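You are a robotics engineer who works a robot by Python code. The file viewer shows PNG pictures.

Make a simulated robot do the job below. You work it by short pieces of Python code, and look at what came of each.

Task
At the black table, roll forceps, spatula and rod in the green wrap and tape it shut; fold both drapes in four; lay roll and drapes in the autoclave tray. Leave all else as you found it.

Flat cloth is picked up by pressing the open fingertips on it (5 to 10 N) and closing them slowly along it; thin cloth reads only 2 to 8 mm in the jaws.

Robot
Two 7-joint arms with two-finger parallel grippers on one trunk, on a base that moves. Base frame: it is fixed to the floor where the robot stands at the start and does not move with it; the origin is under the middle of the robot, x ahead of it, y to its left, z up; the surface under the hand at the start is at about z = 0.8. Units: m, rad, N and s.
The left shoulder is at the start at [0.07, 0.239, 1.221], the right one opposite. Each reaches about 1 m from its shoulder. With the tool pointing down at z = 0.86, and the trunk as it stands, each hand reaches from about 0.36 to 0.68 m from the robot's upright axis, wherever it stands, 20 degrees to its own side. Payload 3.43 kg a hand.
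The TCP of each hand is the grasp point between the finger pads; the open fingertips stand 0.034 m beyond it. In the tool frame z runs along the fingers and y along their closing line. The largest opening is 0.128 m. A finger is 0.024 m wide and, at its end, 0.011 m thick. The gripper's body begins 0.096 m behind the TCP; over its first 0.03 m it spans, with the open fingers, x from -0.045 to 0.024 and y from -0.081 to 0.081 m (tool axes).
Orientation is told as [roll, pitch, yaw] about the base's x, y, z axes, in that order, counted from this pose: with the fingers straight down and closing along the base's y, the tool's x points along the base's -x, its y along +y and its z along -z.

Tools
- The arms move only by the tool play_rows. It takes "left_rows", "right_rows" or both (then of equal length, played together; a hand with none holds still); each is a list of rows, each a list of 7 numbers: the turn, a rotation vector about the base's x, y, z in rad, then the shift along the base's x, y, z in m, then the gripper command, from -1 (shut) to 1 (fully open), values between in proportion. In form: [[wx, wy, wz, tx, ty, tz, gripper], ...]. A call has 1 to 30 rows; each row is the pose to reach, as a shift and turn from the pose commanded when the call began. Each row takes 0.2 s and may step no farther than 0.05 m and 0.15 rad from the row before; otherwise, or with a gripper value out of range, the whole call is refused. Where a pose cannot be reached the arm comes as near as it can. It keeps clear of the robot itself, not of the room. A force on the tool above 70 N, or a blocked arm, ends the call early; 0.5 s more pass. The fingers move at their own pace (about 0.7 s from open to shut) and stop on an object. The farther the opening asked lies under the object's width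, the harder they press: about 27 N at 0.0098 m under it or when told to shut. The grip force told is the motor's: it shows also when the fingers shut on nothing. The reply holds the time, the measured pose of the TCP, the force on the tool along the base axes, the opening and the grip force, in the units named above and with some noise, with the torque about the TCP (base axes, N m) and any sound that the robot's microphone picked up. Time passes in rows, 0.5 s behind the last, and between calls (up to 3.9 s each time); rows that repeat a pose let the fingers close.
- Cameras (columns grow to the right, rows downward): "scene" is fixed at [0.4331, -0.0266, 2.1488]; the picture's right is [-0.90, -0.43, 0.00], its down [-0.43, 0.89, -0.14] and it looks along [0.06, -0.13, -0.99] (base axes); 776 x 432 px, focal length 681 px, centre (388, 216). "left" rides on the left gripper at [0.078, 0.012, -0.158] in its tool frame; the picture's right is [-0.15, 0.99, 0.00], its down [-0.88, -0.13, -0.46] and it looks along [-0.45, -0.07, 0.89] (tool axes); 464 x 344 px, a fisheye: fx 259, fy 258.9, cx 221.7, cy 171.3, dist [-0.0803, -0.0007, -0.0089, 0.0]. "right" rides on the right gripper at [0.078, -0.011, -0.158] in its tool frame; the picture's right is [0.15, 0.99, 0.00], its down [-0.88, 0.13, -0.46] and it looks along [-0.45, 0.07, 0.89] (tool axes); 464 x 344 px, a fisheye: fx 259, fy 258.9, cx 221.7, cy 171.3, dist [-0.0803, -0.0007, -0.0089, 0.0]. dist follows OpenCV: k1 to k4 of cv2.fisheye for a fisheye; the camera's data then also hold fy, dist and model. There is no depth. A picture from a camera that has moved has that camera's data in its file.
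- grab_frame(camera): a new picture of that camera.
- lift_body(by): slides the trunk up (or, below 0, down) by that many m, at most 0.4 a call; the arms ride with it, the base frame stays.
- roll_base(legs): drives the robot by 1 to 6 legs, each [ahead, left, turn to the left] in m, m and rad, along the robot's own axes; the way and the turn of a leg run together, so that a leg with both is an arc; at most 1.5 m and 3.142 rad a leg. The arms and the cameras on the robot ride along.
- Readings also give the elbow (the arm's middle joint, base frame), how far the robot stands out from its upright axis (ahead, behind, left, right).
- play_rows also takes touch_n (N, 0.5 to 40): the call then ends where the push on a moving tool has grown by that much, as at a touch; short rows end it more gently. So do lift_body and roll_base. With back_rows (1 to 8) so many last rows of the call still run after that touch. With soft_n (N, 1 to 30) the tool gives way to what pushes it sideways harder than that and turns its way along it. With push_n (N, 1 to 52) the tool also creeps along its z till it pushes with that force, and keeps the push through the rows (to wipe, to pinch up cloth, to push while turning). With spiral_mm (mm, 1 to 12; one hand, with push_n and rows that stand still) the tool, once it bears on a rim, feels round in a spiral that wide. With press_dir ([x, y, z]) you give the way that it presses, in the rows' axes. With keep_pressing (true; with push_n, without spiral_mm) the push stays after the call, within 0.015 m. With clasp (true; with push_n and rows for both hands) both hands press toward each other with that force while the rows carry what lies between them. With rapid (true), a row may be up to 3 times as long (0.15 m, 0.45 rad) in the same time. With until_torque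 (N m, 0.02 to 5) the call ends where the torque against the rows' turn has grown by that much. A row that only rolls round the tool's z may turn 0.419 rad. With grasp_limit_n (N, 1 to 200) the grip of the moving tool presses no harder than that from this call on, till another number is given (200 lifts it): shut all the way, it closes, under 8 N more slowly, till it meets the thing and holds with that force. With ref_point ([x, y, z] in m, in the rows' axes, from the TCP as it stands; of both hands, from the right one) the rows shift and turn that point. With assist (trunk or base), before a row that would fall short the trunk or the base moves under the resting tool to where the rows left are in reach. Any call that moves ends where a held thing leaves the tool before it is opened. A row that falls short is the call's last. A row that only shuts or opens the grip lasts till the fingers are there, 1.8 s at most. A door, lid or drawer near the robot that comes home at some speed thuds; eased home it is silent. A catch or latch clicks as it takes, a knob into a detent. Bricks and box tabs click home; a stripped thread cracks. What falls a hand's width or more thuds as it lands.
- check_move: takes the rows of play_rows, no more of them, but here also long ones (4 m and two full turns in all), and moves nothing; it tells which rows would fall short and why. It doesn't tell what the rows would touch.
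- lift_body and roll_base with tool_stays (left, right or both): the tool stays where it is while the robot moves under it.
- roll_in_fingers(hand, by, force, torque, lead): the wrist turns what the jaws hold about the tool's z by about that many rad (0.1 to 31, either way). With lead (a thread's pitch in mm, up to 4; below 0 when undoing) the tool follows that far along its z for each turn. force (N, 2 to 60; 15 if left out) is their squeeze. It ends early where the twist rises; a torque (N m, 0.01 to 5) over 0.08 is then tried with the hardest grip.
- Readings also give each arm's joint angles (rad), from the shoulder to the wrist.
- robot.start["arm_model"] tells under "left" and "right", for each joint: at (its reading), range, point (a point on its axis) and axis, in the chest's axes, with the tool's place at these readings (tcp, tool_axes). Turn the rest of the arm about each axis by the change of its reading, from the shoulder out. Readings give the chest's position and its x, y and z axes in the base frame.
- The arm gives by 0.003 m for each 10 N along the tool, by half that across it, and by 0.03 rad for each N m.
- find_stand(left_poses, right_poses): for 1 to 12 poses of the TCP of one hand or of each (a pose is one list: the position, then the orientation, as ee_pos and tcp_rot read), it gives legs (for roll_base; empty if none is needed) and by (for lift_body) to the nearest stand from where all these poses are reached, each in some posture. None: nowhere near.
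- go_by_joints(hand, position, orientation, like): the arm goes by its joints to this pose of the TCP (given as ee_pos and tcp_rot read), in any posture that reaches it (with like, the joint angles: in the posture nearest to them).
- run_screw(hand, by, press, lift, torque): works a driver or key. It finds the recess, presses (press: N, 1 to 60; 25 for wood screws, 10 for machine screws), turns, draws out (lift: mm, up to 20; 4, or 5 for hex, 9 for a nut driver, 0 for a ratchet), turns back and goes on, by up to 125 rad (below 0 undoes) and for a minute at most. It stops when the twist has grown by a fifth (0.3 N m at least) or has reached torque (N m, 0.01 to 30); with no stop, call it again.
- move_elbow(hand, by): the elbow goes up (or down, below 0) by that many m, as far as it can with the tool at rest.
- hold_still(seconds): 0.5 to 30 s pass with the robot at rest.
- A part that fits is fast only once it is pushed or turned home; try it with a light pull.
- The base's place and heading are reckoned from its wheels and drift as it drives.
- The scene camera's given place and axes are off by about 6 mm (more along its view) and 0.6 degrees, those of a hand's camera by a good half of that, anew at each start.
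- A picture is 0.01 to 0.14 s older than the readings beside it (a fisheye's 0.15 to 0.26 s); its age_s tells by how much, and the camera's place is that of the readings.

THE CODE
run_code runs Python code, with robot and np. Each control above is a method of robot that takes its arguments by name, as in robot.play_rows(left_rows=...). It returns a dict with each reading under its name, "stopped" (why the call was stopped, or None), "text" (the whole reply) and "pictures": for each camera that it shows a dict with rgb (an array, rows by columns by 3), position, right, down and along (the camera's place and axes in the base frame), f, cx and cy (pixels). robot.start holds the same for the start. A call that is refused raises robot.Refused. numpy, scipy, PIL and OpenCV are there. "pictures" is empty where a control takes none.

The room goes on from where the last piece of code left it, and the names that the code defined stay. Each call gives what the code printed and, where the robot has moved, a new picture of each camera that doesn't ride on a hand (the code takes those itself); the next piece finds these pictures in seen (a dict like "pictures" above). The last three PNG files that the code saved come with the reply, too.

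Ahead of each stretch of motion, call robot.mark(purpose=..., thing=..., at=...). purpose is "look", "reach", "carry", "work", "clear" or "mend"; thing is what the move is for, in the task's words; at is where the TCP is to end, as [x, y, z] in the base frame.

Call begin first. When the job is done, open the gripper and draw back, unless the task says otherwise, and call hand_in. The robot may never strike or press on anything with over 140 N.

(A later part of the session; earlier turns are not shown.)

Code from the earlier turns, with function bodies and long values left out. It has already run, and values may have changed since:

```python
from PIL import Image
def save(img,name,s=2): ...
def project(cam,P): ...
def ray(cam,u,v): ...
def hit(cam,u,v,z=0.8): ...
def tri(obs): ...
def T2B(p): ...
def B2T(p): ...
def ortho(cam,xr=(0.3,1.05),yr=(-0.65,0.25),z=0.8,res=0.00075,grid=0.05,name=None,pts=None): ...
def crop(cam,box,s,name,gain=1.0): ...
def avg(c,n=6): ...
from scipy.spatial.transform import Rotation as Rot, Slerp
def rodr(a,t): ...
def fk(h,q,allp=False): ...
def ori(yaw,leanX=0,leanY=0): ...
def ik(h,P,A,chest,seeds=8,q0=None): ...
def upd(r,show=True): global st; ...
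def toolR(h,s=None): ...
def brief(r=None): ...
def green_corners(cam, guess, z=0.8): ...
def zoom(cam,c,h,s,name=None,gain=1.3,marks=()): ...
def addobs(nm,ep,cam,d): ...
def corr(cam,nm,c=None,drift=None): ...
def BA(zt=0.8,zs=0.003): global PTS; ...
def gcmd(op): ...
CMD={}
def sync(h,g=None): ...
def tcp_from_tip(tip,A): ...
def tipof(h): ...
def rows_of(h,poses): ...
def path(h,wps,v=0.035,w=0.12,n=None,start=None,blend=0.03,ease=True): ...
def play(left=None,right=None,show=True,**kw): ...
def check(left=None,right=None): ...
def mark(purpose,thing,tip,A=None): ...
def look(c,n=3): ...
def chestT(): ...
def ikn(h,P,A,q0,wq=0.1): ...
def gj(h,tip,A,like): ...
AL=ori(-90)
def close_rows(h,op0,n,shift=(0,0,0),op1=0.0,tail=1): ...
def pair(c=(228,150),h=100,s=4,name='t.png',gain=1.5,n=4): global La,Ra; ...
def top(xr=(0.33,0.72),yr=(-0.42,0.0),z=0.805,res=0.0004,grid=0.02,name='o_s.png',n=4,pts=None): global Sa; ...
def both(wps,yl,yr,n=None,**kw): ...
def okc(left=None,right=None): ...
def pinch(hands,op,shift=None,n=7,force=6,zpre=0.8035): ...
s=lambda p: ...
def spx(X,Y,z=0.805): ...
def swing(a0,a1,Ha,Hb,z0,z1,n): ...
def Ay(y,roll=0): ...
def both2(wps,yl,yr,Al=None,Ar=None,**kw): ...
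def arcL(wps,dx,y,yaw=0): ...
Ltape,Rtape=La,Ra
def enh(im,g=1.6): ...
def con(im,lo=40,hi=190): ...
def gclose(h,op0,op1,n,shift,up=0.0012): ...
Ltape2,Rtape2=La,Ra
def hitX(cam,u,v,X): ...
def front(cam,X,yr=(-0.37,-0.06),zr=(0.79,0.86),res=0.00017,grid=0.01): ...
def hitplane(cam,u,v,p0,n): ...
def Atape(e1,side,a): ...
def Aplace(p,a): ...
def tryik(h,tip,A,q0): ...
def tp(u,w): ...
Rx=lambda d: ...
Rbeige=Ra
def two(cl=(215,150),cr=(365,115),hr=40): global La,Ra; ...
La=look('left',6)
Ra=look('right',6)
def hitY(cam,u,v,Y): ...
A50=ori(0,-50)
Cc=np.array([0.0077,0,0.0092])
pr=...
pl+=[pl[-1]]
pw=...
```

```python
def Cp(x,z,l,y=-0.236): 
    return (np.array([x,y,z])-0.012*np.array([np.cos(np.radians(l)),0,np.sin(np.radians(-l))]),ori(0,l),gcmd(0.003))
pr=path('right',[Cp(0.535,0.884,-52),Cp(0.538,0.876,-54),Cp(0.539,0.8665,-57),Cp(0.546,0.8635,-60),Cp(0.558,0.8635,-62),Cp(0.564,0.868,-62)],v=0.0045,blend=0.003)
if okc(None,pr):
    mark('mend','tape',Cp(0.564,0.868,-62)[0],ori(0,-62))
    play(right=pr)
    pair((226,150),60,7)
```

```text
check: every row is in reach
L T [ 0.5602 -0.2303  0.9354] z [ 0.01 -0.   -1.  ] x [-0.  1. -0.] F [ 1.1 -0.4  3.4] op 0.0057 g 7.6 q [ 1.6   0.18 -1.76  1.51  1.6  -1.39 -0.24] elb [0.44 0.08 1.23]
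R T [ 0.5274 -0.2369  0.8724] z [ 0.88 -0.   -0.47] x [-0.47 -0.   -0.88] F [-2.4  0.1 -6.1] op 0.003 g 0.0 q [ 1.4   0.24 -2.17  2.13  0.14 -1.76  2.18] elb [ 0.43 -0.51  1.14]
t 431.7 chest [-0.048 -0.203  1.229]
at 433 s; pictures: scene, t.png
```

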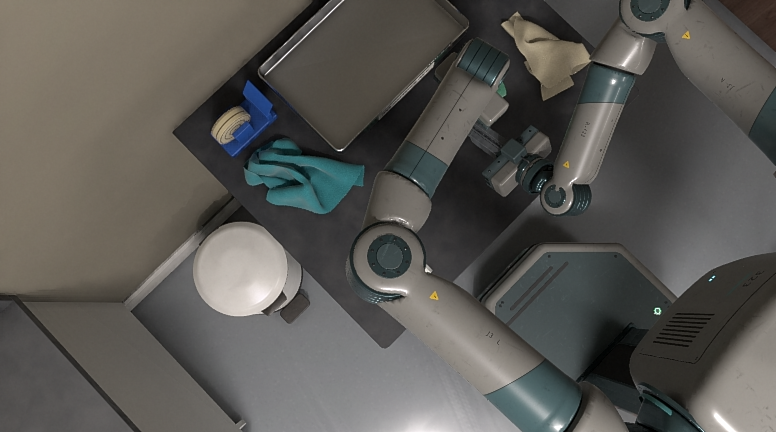

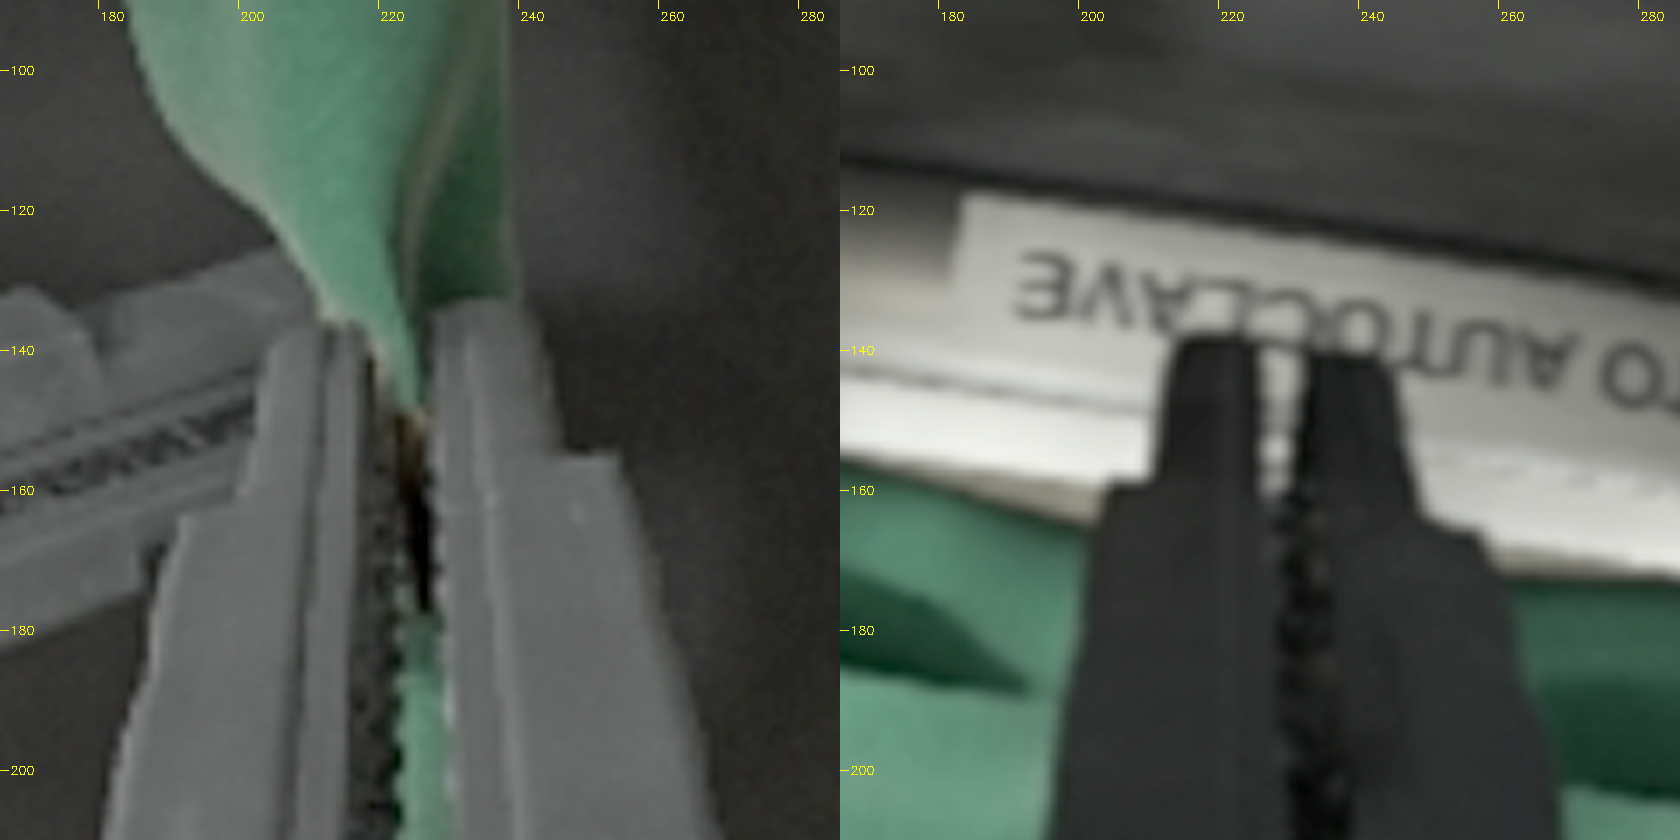

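```python
pr=path('right',[Cp(0.558,0.859,-62),Cp(0.53,0.856,-60),Cp(0.505,0.862,-54,-0.285)],v=0.012,blend=0.005)
if okc(None,pr):
    mark('clear','tape',Cp(0.505,0.862,-54,-0.285)[0],ori(0,-54))
    play(right=pr)
    La=look('left',6);Ra=look('right',6)
    Image.fromarray(np.hstack([zoom(La,(220,140),50,8,gain=1.5),zoom(Ra,(285,195),50,8,gain=1.5)])).save('t.png')
    Image.fromarray(front(Ra,0.548,zr=(0.84,0.92))).save('o_l.png')
```

```text
check: every row is in reach
L T [ 0.5598 -0.2303  0.9337] z [ 0.  0. -1.] x [-0.  1.  0.] F [-0.3  0.2 -0.7] op 0.0053 g 6.2 q [ 1.59  0.17 -1.76  1.51  1.6  -1.39 -0.24] elb [0.44 0.08 1.23]
R T [ 0.4698 -0.286   0.8719] z [ 0.81  0.   -0.58] x [-0.58 -0.   -0.81] F [-0.8  0.5 -1.6] op 0.003 g 0.1 q [ 1.4   0.35 -2.18  2.34  0.19 -1.8   2.2 ] elb [ 0.42 -0.56  1.14]
t 436.0 chest [-0.048 -0.203  1.229]
at 436 s; pictures: scene, t.png, o_l.png
```

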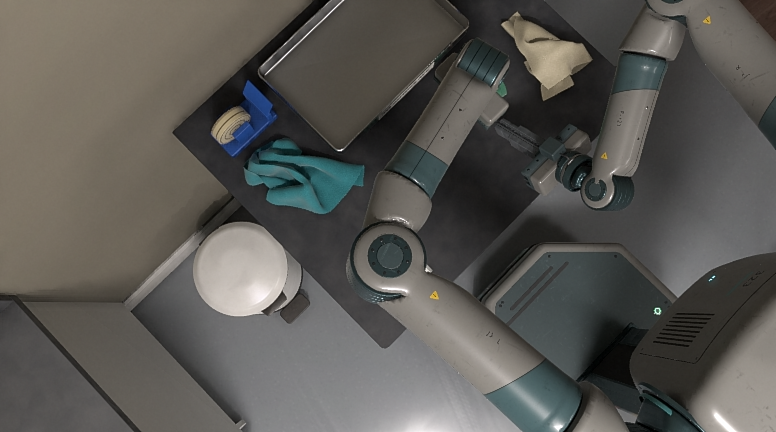

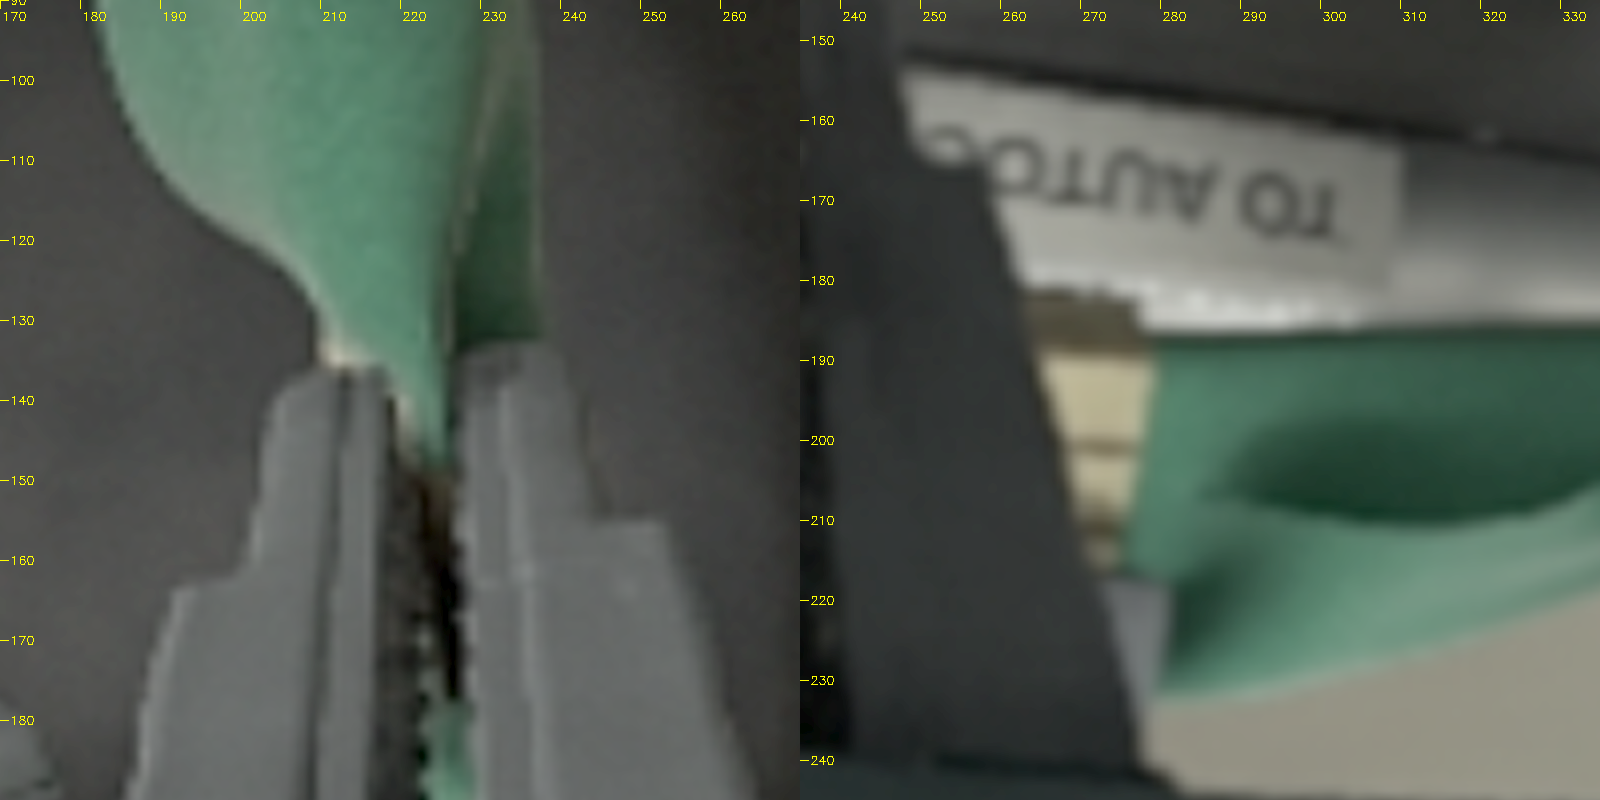

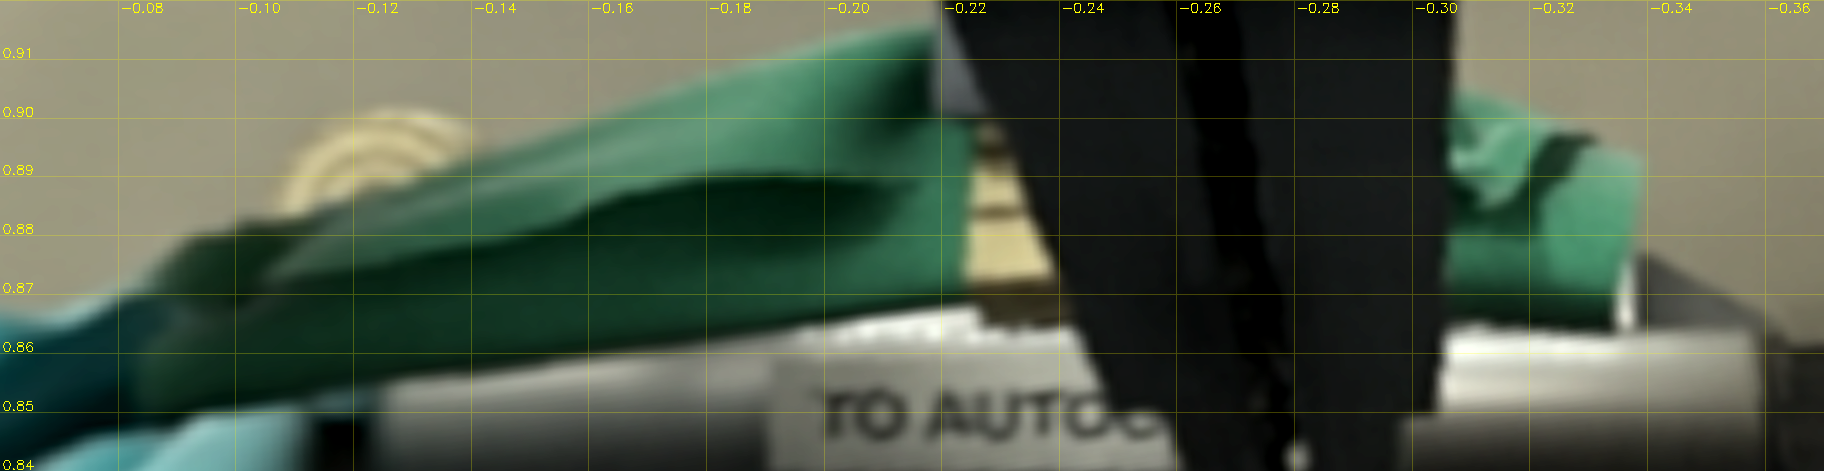

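```python
Sa=look('scene',10)
a=ortho(Sa,(0.43,0.67),(-0.57,-0.38),0.805,0.0002,grid=0.02)
b=ortho(Rbeige,(0.43,0.67),(-0.57,-0.38),0.805,0.0002,grid=0.02)
Image.fromarray(np.hstack([con(a,40,220),con(b,60,220)])).save('o_s.png')
Image.fromarray(np.hstack([zoom(Rtape2,(100,130),55,8,gain=1.0),zoom(Rtape,(100,165),55,8,gain=1.0)])).save('r.png')
```

```text
at 436 s; pictures: o_s.png, r.png
```

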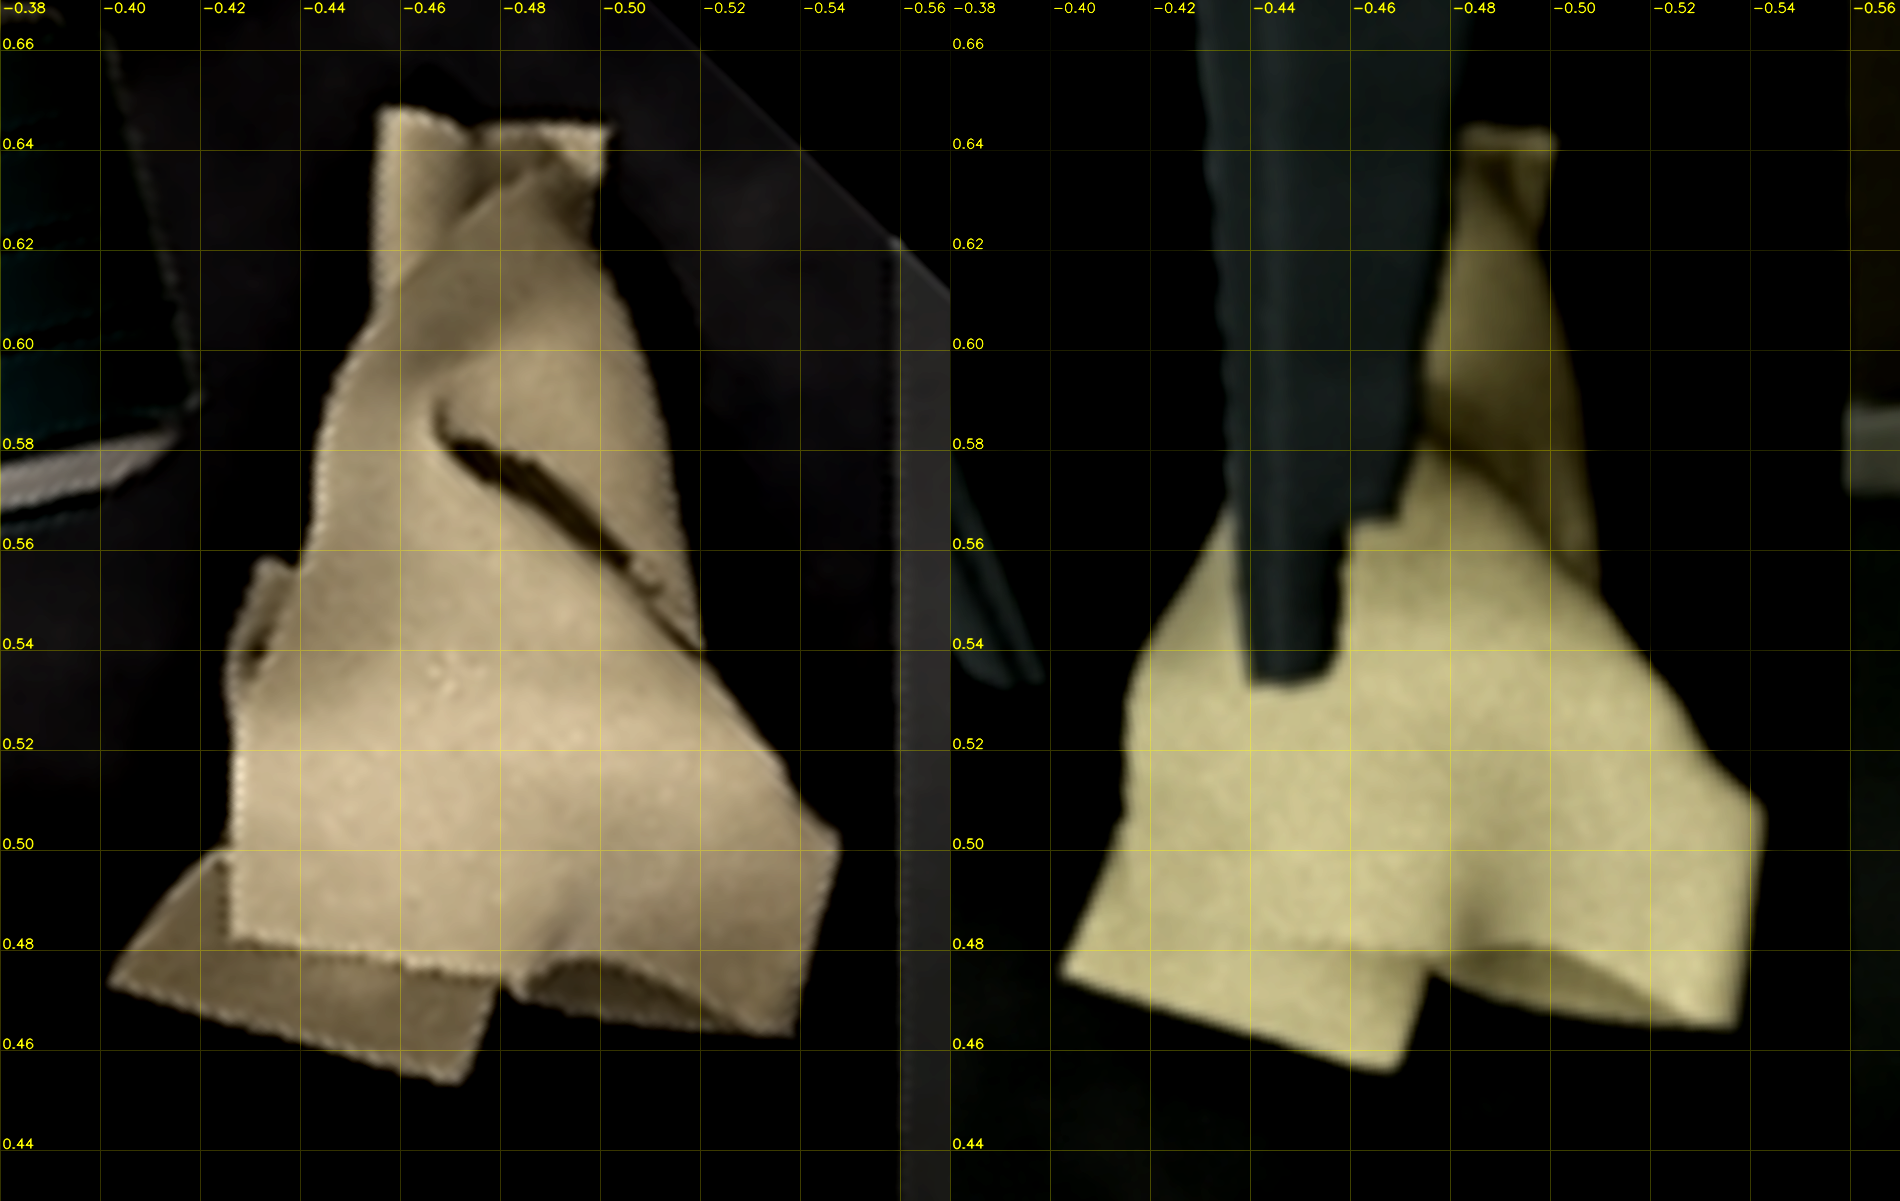

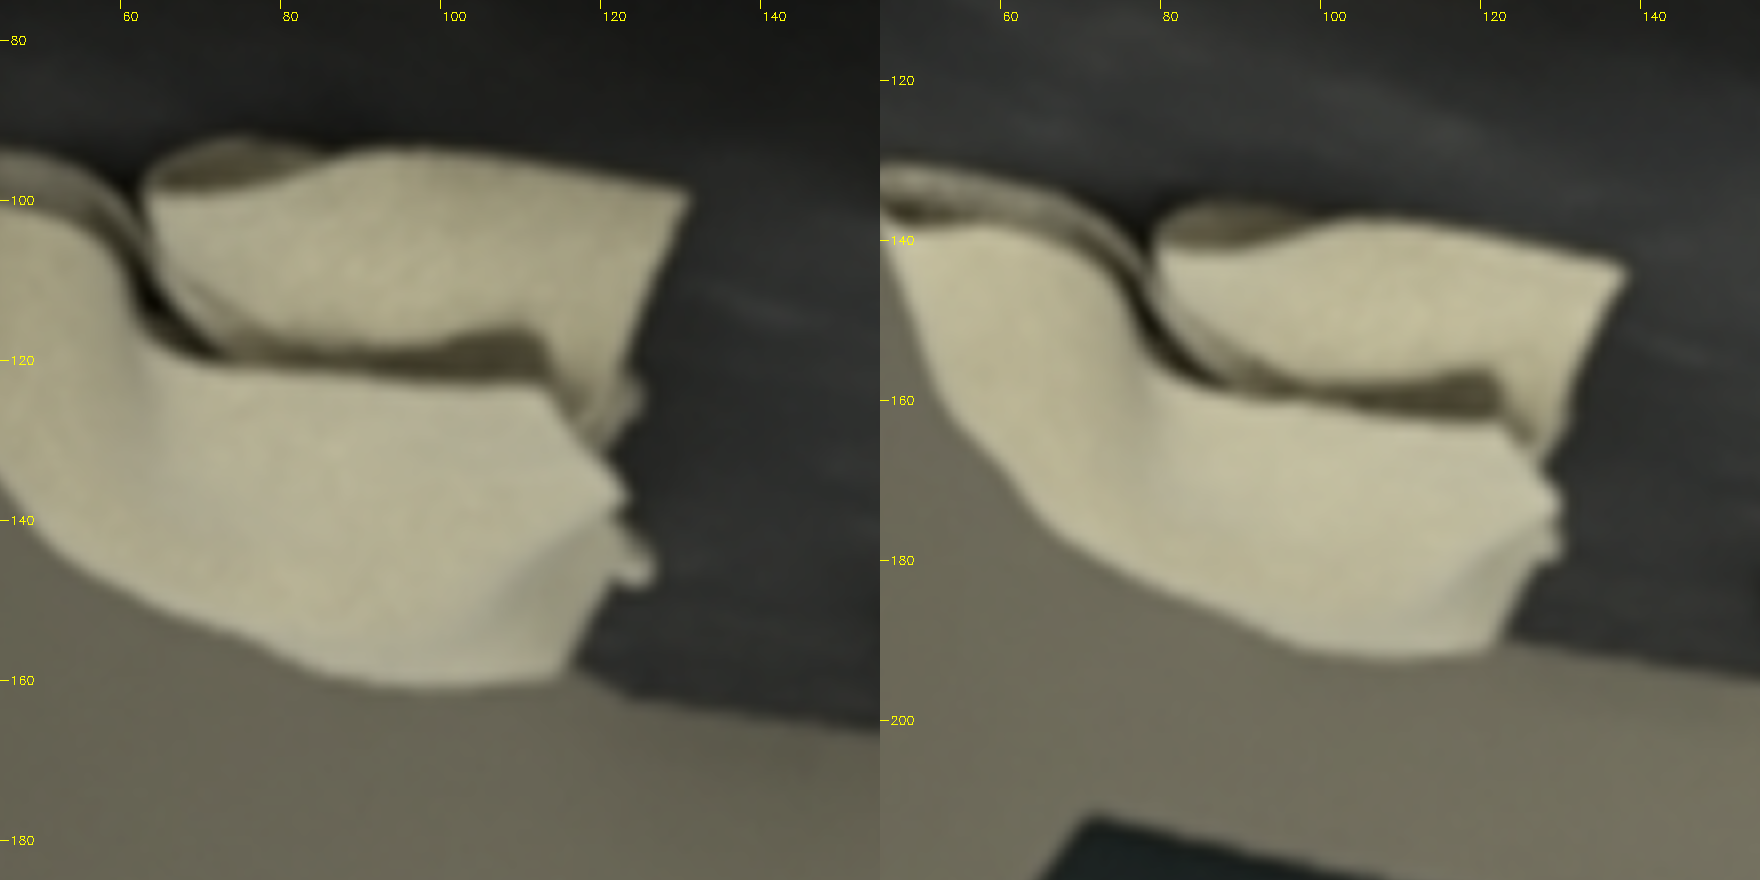

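```python
def px(cam,x,y,z=0.805): return project(cam,T2B(np.array([x,y,z])))
for nm,xy,o in (('A',(0.4825,-0.4265),[(Rtape2,113,123),(Rtape,122,163)]),('B',(0.4735,-0.402),[(Rtape2,131,99.5),(Rtape,138.5,143.8)]),('fold',(0.454,-0.472),[(Rtape2,63,99),(Rtape,79,140.5)]),('ridge',(0.53,-0.4255),[(Rtape2,123,137),(Rtape,129.7,173)])):
    u,v=px(Sa,*xy);p,e=tri([(Sa,u,v)]+o);print(nm,B2T(p).round(4),np.abs(e).max())
Image.fromarray(front(Rtape2,0.481,yr=(-0.56,-0.38),zr=(0.79,0.86),res=0.00012)).save('o_l.png')
a=ortho(Sa,(0.58,0.84),(-0.06,0.17),0.81,0.0002,grid=0.02);Image.fromarray(con(a,0,150)).save('o_s.png')
```

```text
A [ 0.4817 -0.4175  0.8242] 0.9
B [ 0.4739 -0.4013  0.802 ] 1.3
fold [ 0.4543 -0.4678  0.812 ] 0.6
ridge [ 0.5278 -0.4186  0.8257] 0.6
at 436 s; pictures: o_l.png, o_s.png
```

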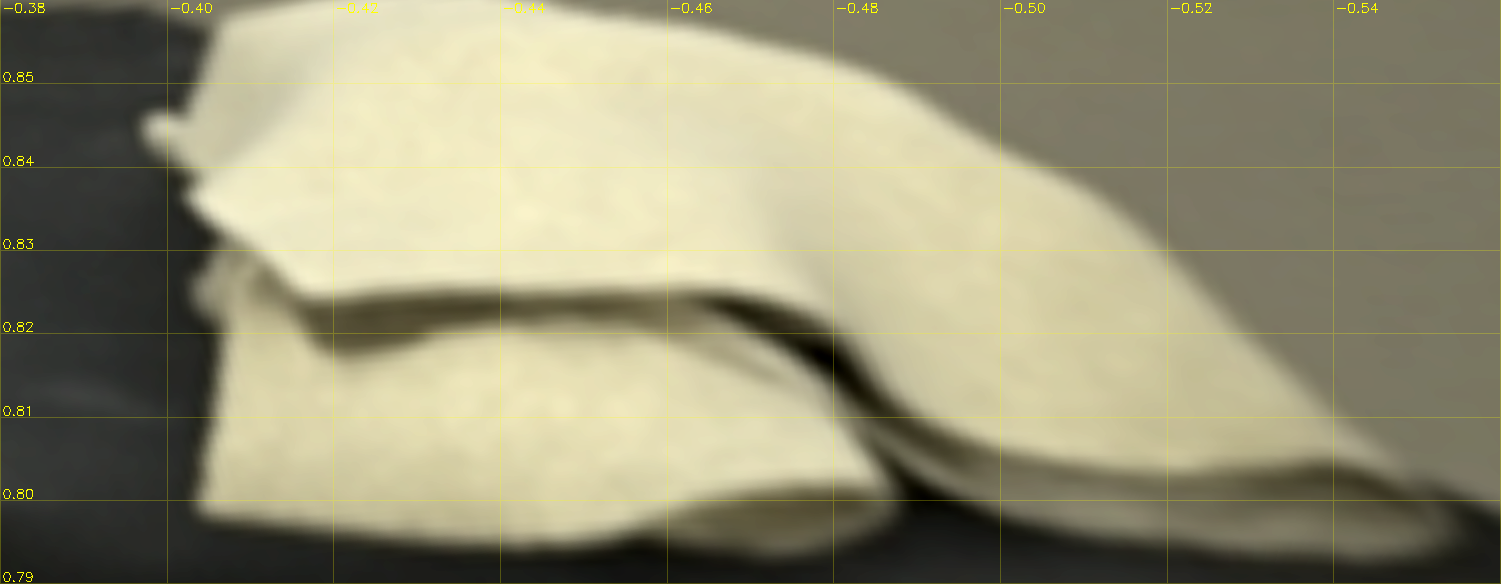

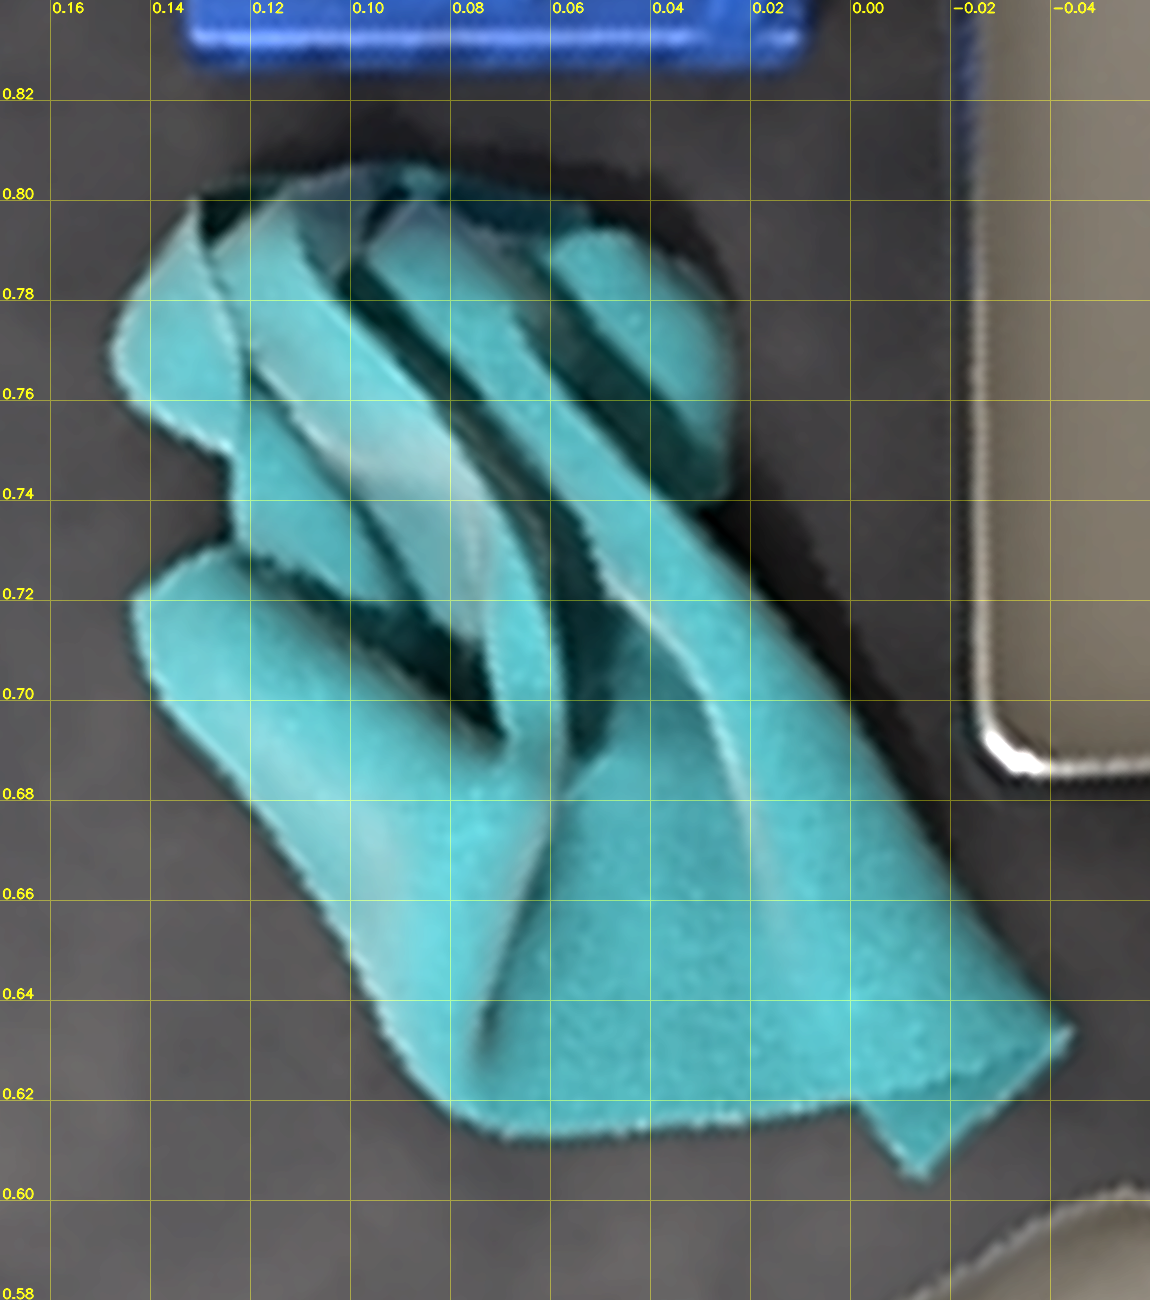

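```python
ARs=ori(90,0,-50)
pr=path('right',[([0.49,-0.36,0.885],ori(10,-35,-5),gcmd(0.01)),([0.49,-0.48,0.94],ori(50,-10,-25),gcmd(0.03)),([0.50,-0.60,0.98],ARs,gcmd(0.04))],v=0.035,w=0.115)
cl=CMD['left']
pl=[(cl['p'],cl['A'],cl['g'])]*3
pl+=path('left',[([0.535,-0.17,0.902],AL,None),([0.475,0.0,0.90],AL,None),([0.458,0.04,0.885],AL,None),([0.458,0.04,0.868],AL,None)],v=0.022,blend=0.02)
n=max(len(pl),len(pr));print(len(pl),len(pr));pl+=[pl[-1]]*(n-len(pl));pr+=[pr[-1]]*(n-len(pr))
if okc(pl,pr):
    mark('carry','roll',[0.458,0.04,0.84],AL)
    play(left=pl,right=pr)
    pair((226,172),160,3)
```

```text
21 21
check: every row is in reach
L T [0.4577 0.0394 0.902 ] z [ 0.  0. -1.] x [-0.  1.  0.] F [-0.1 -0.  -0.5] op 0.0053 g 6.3 q [ 1.58  0.84 -1.86  2.09  1.43 -1.32 -0.32] elb [0.32 0.34 1.23]
R T [ 0.5    -0.6274  1.0017] z [-0.    0.77 -0.64] x [ 0.   -0.64 -0.77] F [ 0.5  0.8 -0.6] op 0.041 g 0.1 q [ 1.61  1.3  -1.83  1.5   2.5  -1.27 -1.61] elb [ 0.17 -0.84  1.23]
t 441.0 chest [-0.049 -0.203  1.231]
at 441 s; pictures: scene, t.png
```

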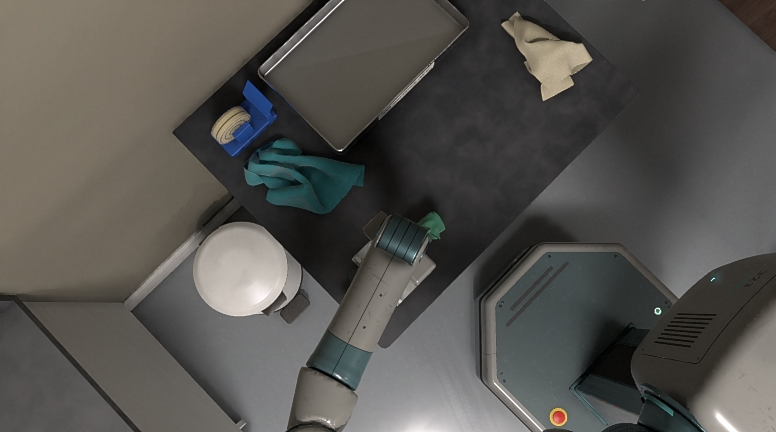

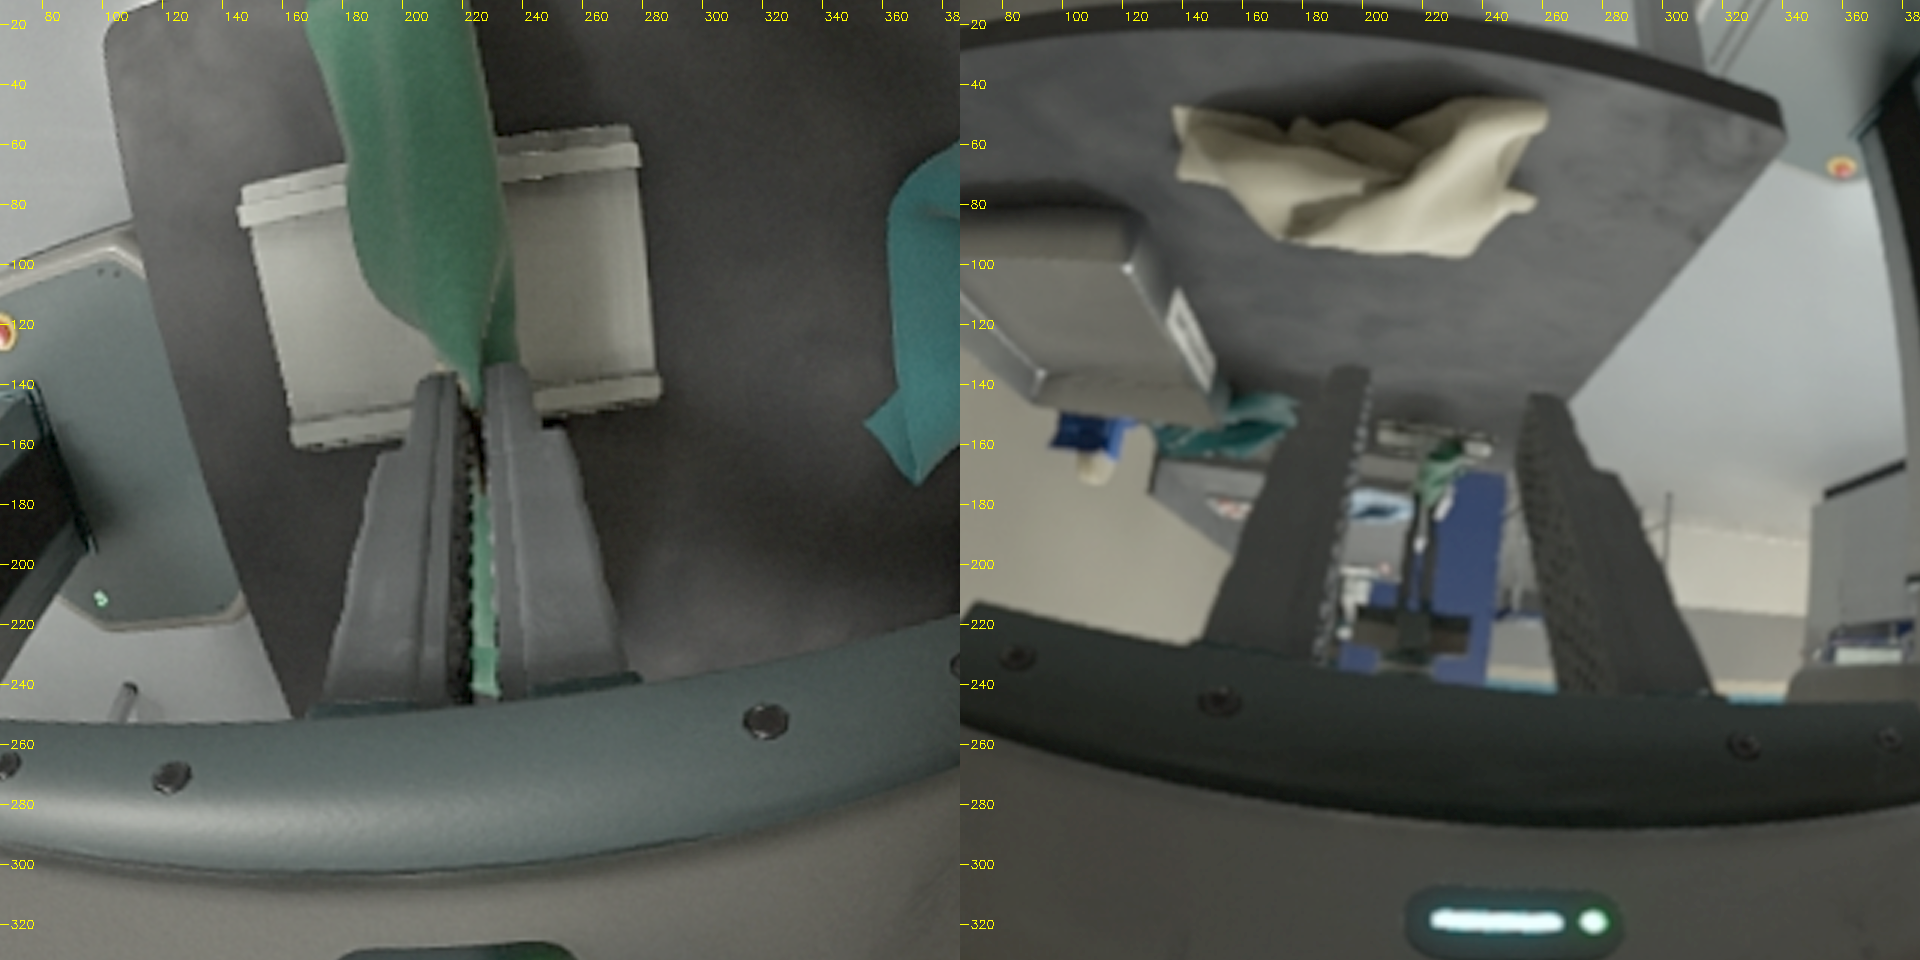

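```python
pl=path('left',[([0.458,0.04,0.841],AL,None)],v=0.007)
c=pl[-1][0]
pl+=[(c,AL,gcmd(0.012)),(c,AL,gcmd(0.024)),(c,AL,gcmd(0.036)),(c+[0,0,0.004],AL,gcmd(0.04))]
pl+=path('left',[([0.458,0.035,0.885],AL,None),([0.46,0.0,0.915],AL,gcmd(0.03))],start=s(pl),v=0.02)
if okc(pl):
    play(left=pl)
    La=look('left',6);zoom(La,(222,115),115,5,'l.png',gain=1.5)
```

```text
check: every row is in reach
L T [ 4.594e-01 -9.000e-04  9.491e-01] z [ 0.    0.01 -1.  ] x [-0.  1.  0.] F [ 0.2  0.5 -0.1] op 0.0312 g 0.0 q [ 1.65  0.76 -1.81  2.1   1.52 -1.38 -0.24] elb [0.34 0.31 1.25]
R T [ 0.5    -0.6275  1.0016] z [-0.    0.77 -0.64] x [ 0.   -0.64 -0.77] F [ 0.   0.5 -0.5] op 0.041 g 0.0 q [ 1.62  1.3  -1.85  1.5   2.51 -1.26 -1.62] elb [ 0.17 -0.84  1.23]
t 444.8 chest [-0.049 -0.204  1.232]
at 445 s; pictures: scene, l.png
```

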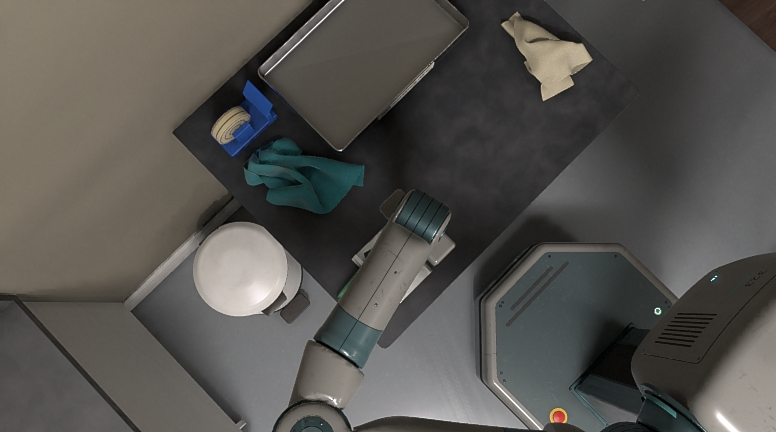

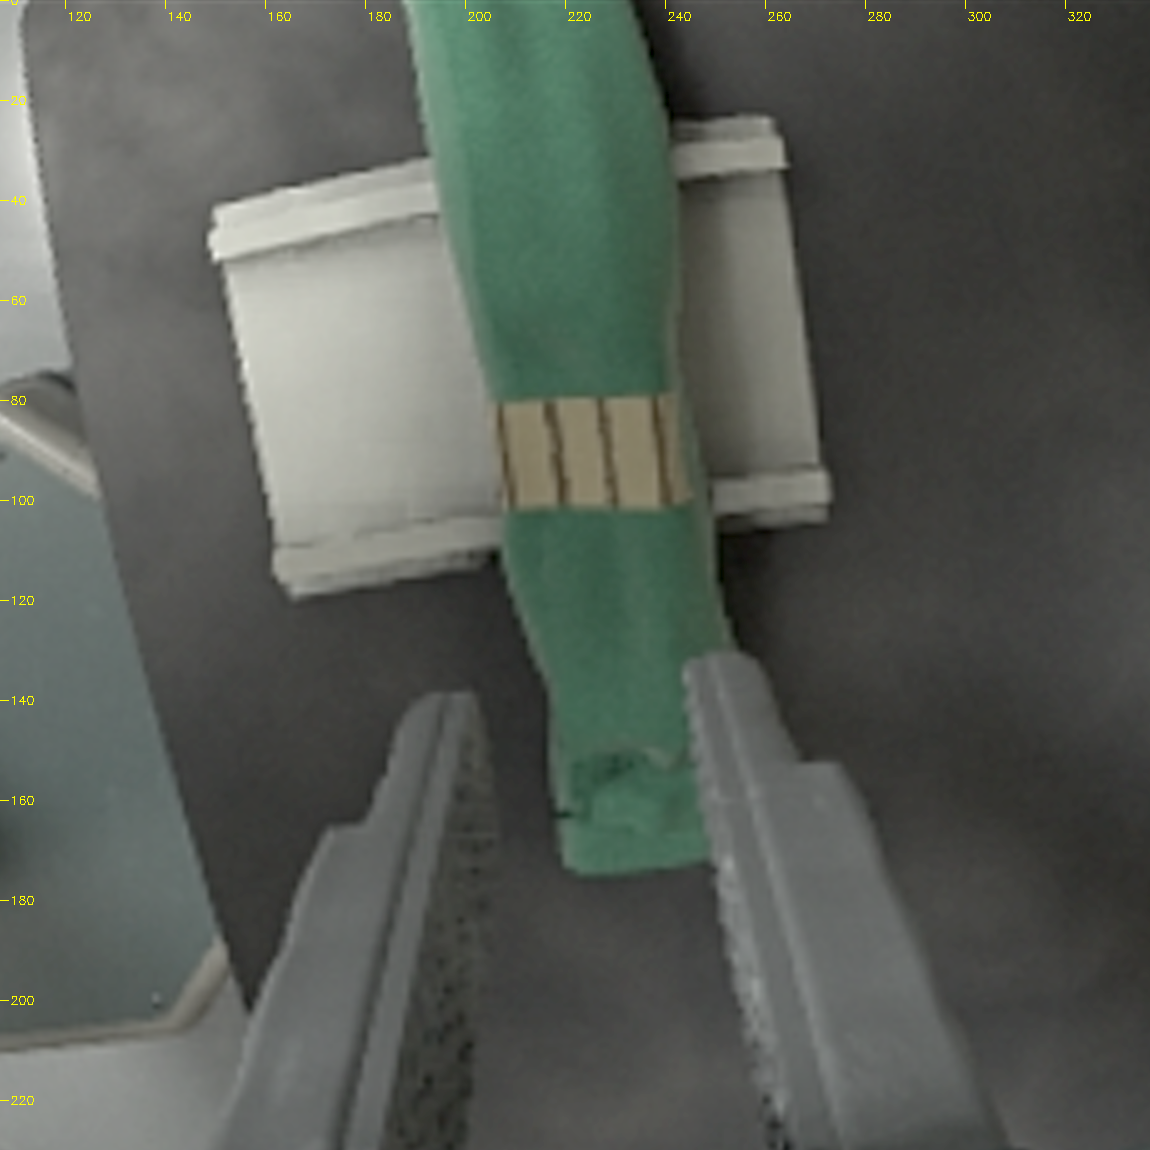

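```python
def Aflat(phi,pitch,camside=1):
    """approach heading phi (deg, 0=+X, 90=+Y), pitch down; tool x horizontal, to the right of the heading for camside=1"""
    p,f=np.radians(pitch),np.radians(phi);h=np.array([np.cos(f),np.sin(f),0]);z=h*np.cos(p)+np.array([0,0,-np.sin(p)])
    x=camside*np.array([np.sin(f),-np.cos(f),0]);return np.stack([x,np.cross(z,x),z],1),h,h*np.sin(p)+np.array([0,0,np.cos(p)])
PA=np.array([0.4817,-0.4178,0.8242])
Af,hh,nn=Aflat(-52,30);print(Af.round(2))
Plow=PA+0.021*hh+[0,0,-0.004];Gt=Plow+0.015*nn;pre=Gt-0.045*hh+[0,0,0.002]
pl=path('left',[([0.46,-0.10,0.93],None,None),([0.45,-0.30,0.885],Rot.from_matrix([AL,Af,Af]).mean().as_matrix(),gcmd(0.03)),(pre,Af,gcmd(0.03))],v=0.035,w=0.115)
pg=path('left',[(Gt,Af,None)],start=s(pl),n=3);print(len(pl))
if okc(pl+pg):
    mark('reach','beige drape',Gt,Af)
    play(left=pl,grasp_limit_n=200)
    La=look('left',6);zoom(La,(222,130),70,8,'l.png',gain=1.0,marks=[project(La,T2B(p)) for p in (PA,Plow)])
```

```text
[[-0.79 -0.31  0.53]
 [-0.62  0.39 -0.68]
 [ 0.   -0.87 -0.5 ]]
30
check: every row is in reach
L T [ 0.4532 -0.3816  0.8524] z [ 0.53 -0.68 -0.5 ] x [-0.79 -0.62 -0.  ] F [-2.1  1.6  3.6] op 0.0312 g 0.0 q [ 0.6   0.22 -1.26  1.98  0.12 -1.    2.18] elb [0.26 0.1  0.89]
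R T [ 0.5    -0.6276  1.0016] z [-0.    0.77 -0.64] x [ 0.   -0.64 -0.77] F [ 0.2  0.4 -0.4] op 0.041 g 0.1 q [ 1.62  1.29 -1.85  1.5   2.51 -1.26 -1.62] elb [ 0.17 -0.84  1.23]
t 451.2 chest [-0.05  -0.205  1.232]
at 451 s; pictures: scene, l.png
```

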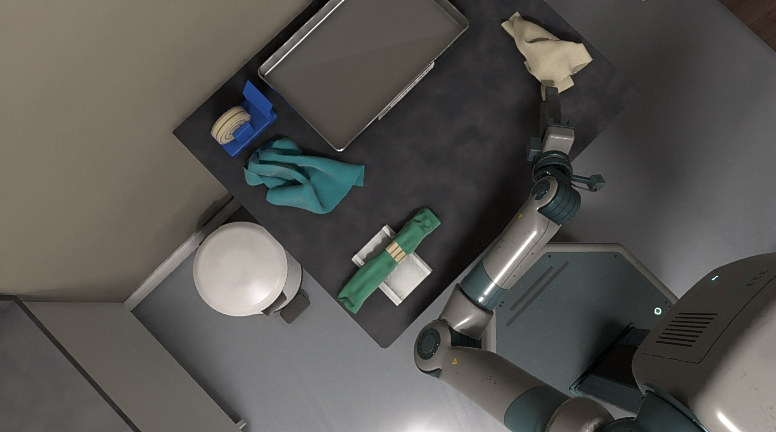

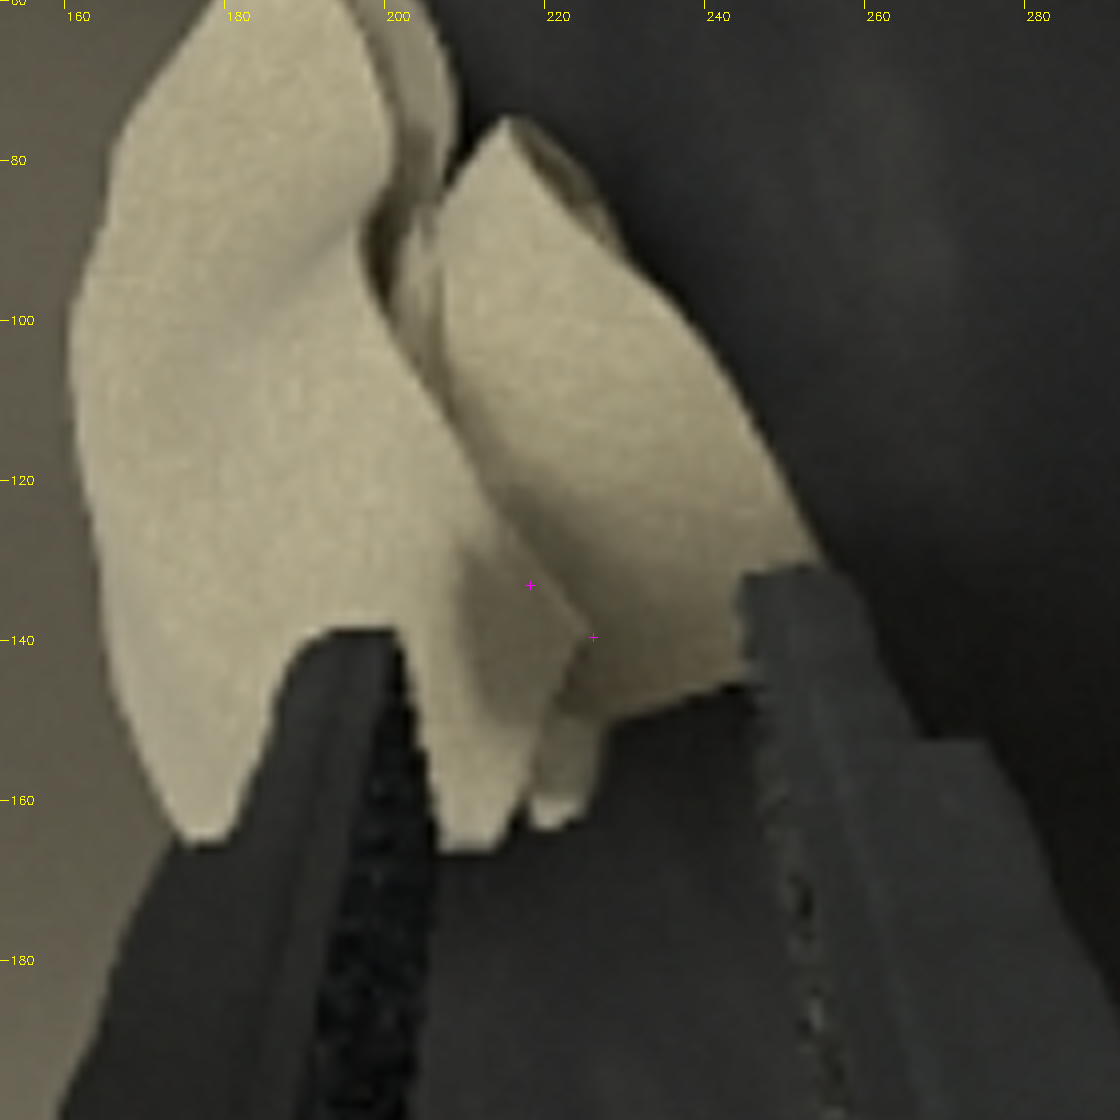

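```python
pl=path('left',[(Gt-0.02*hh+[0,0,-0.002],Af,None),(Gt+[0,0,-0.0005],Af,None)],v=0.012,blend=0.005)
play(left=pl,show=False,touch_n=6)
La=look('left',4);a=zoom(La,(222,130),60,7,gain=1.0)
c=CMD['left']['p']
pl=[(c-nn*0.014*i/4,Af,gcmd(0.03*(1-i/4))) for i in range(1,5)];pl+=[pl[-1]]
play(left=pl)
La=look('left',4);Image.fromarray(np.hstack([a,zoom(La,(222,130),60,7,gain=1.0)])).save('l.png')
```

```text
L T [ 0.476  -0.4124  0.8373] z [ 0.53 -0.68 -0.5 ] x [-0.79 -0.62 -0.  ] F [-2.3  0.1  3.8] op 0.0027 g 27.7 q [ 0.62  0.15 -1.26  1.85  0.12 -0.93  2.17] elb [0.27 0.07 0.89]
R T [ 0.4999 -0.6277  1.0016] z [-0.    0.77 -0.64] x [ 0.   -0.64 -0.77] F [ 0.1  0.3 -0.6] op 0.041 g 0.0 q [ 1.62  1.29 -1.85  1.5   2.5  -1.26 -1.62] elb [ 0.17 -0.84  1.23]
t 455.0 chest [-0.05  -0.205  1.232]
at 455 s; pictures: scene, l.png
```

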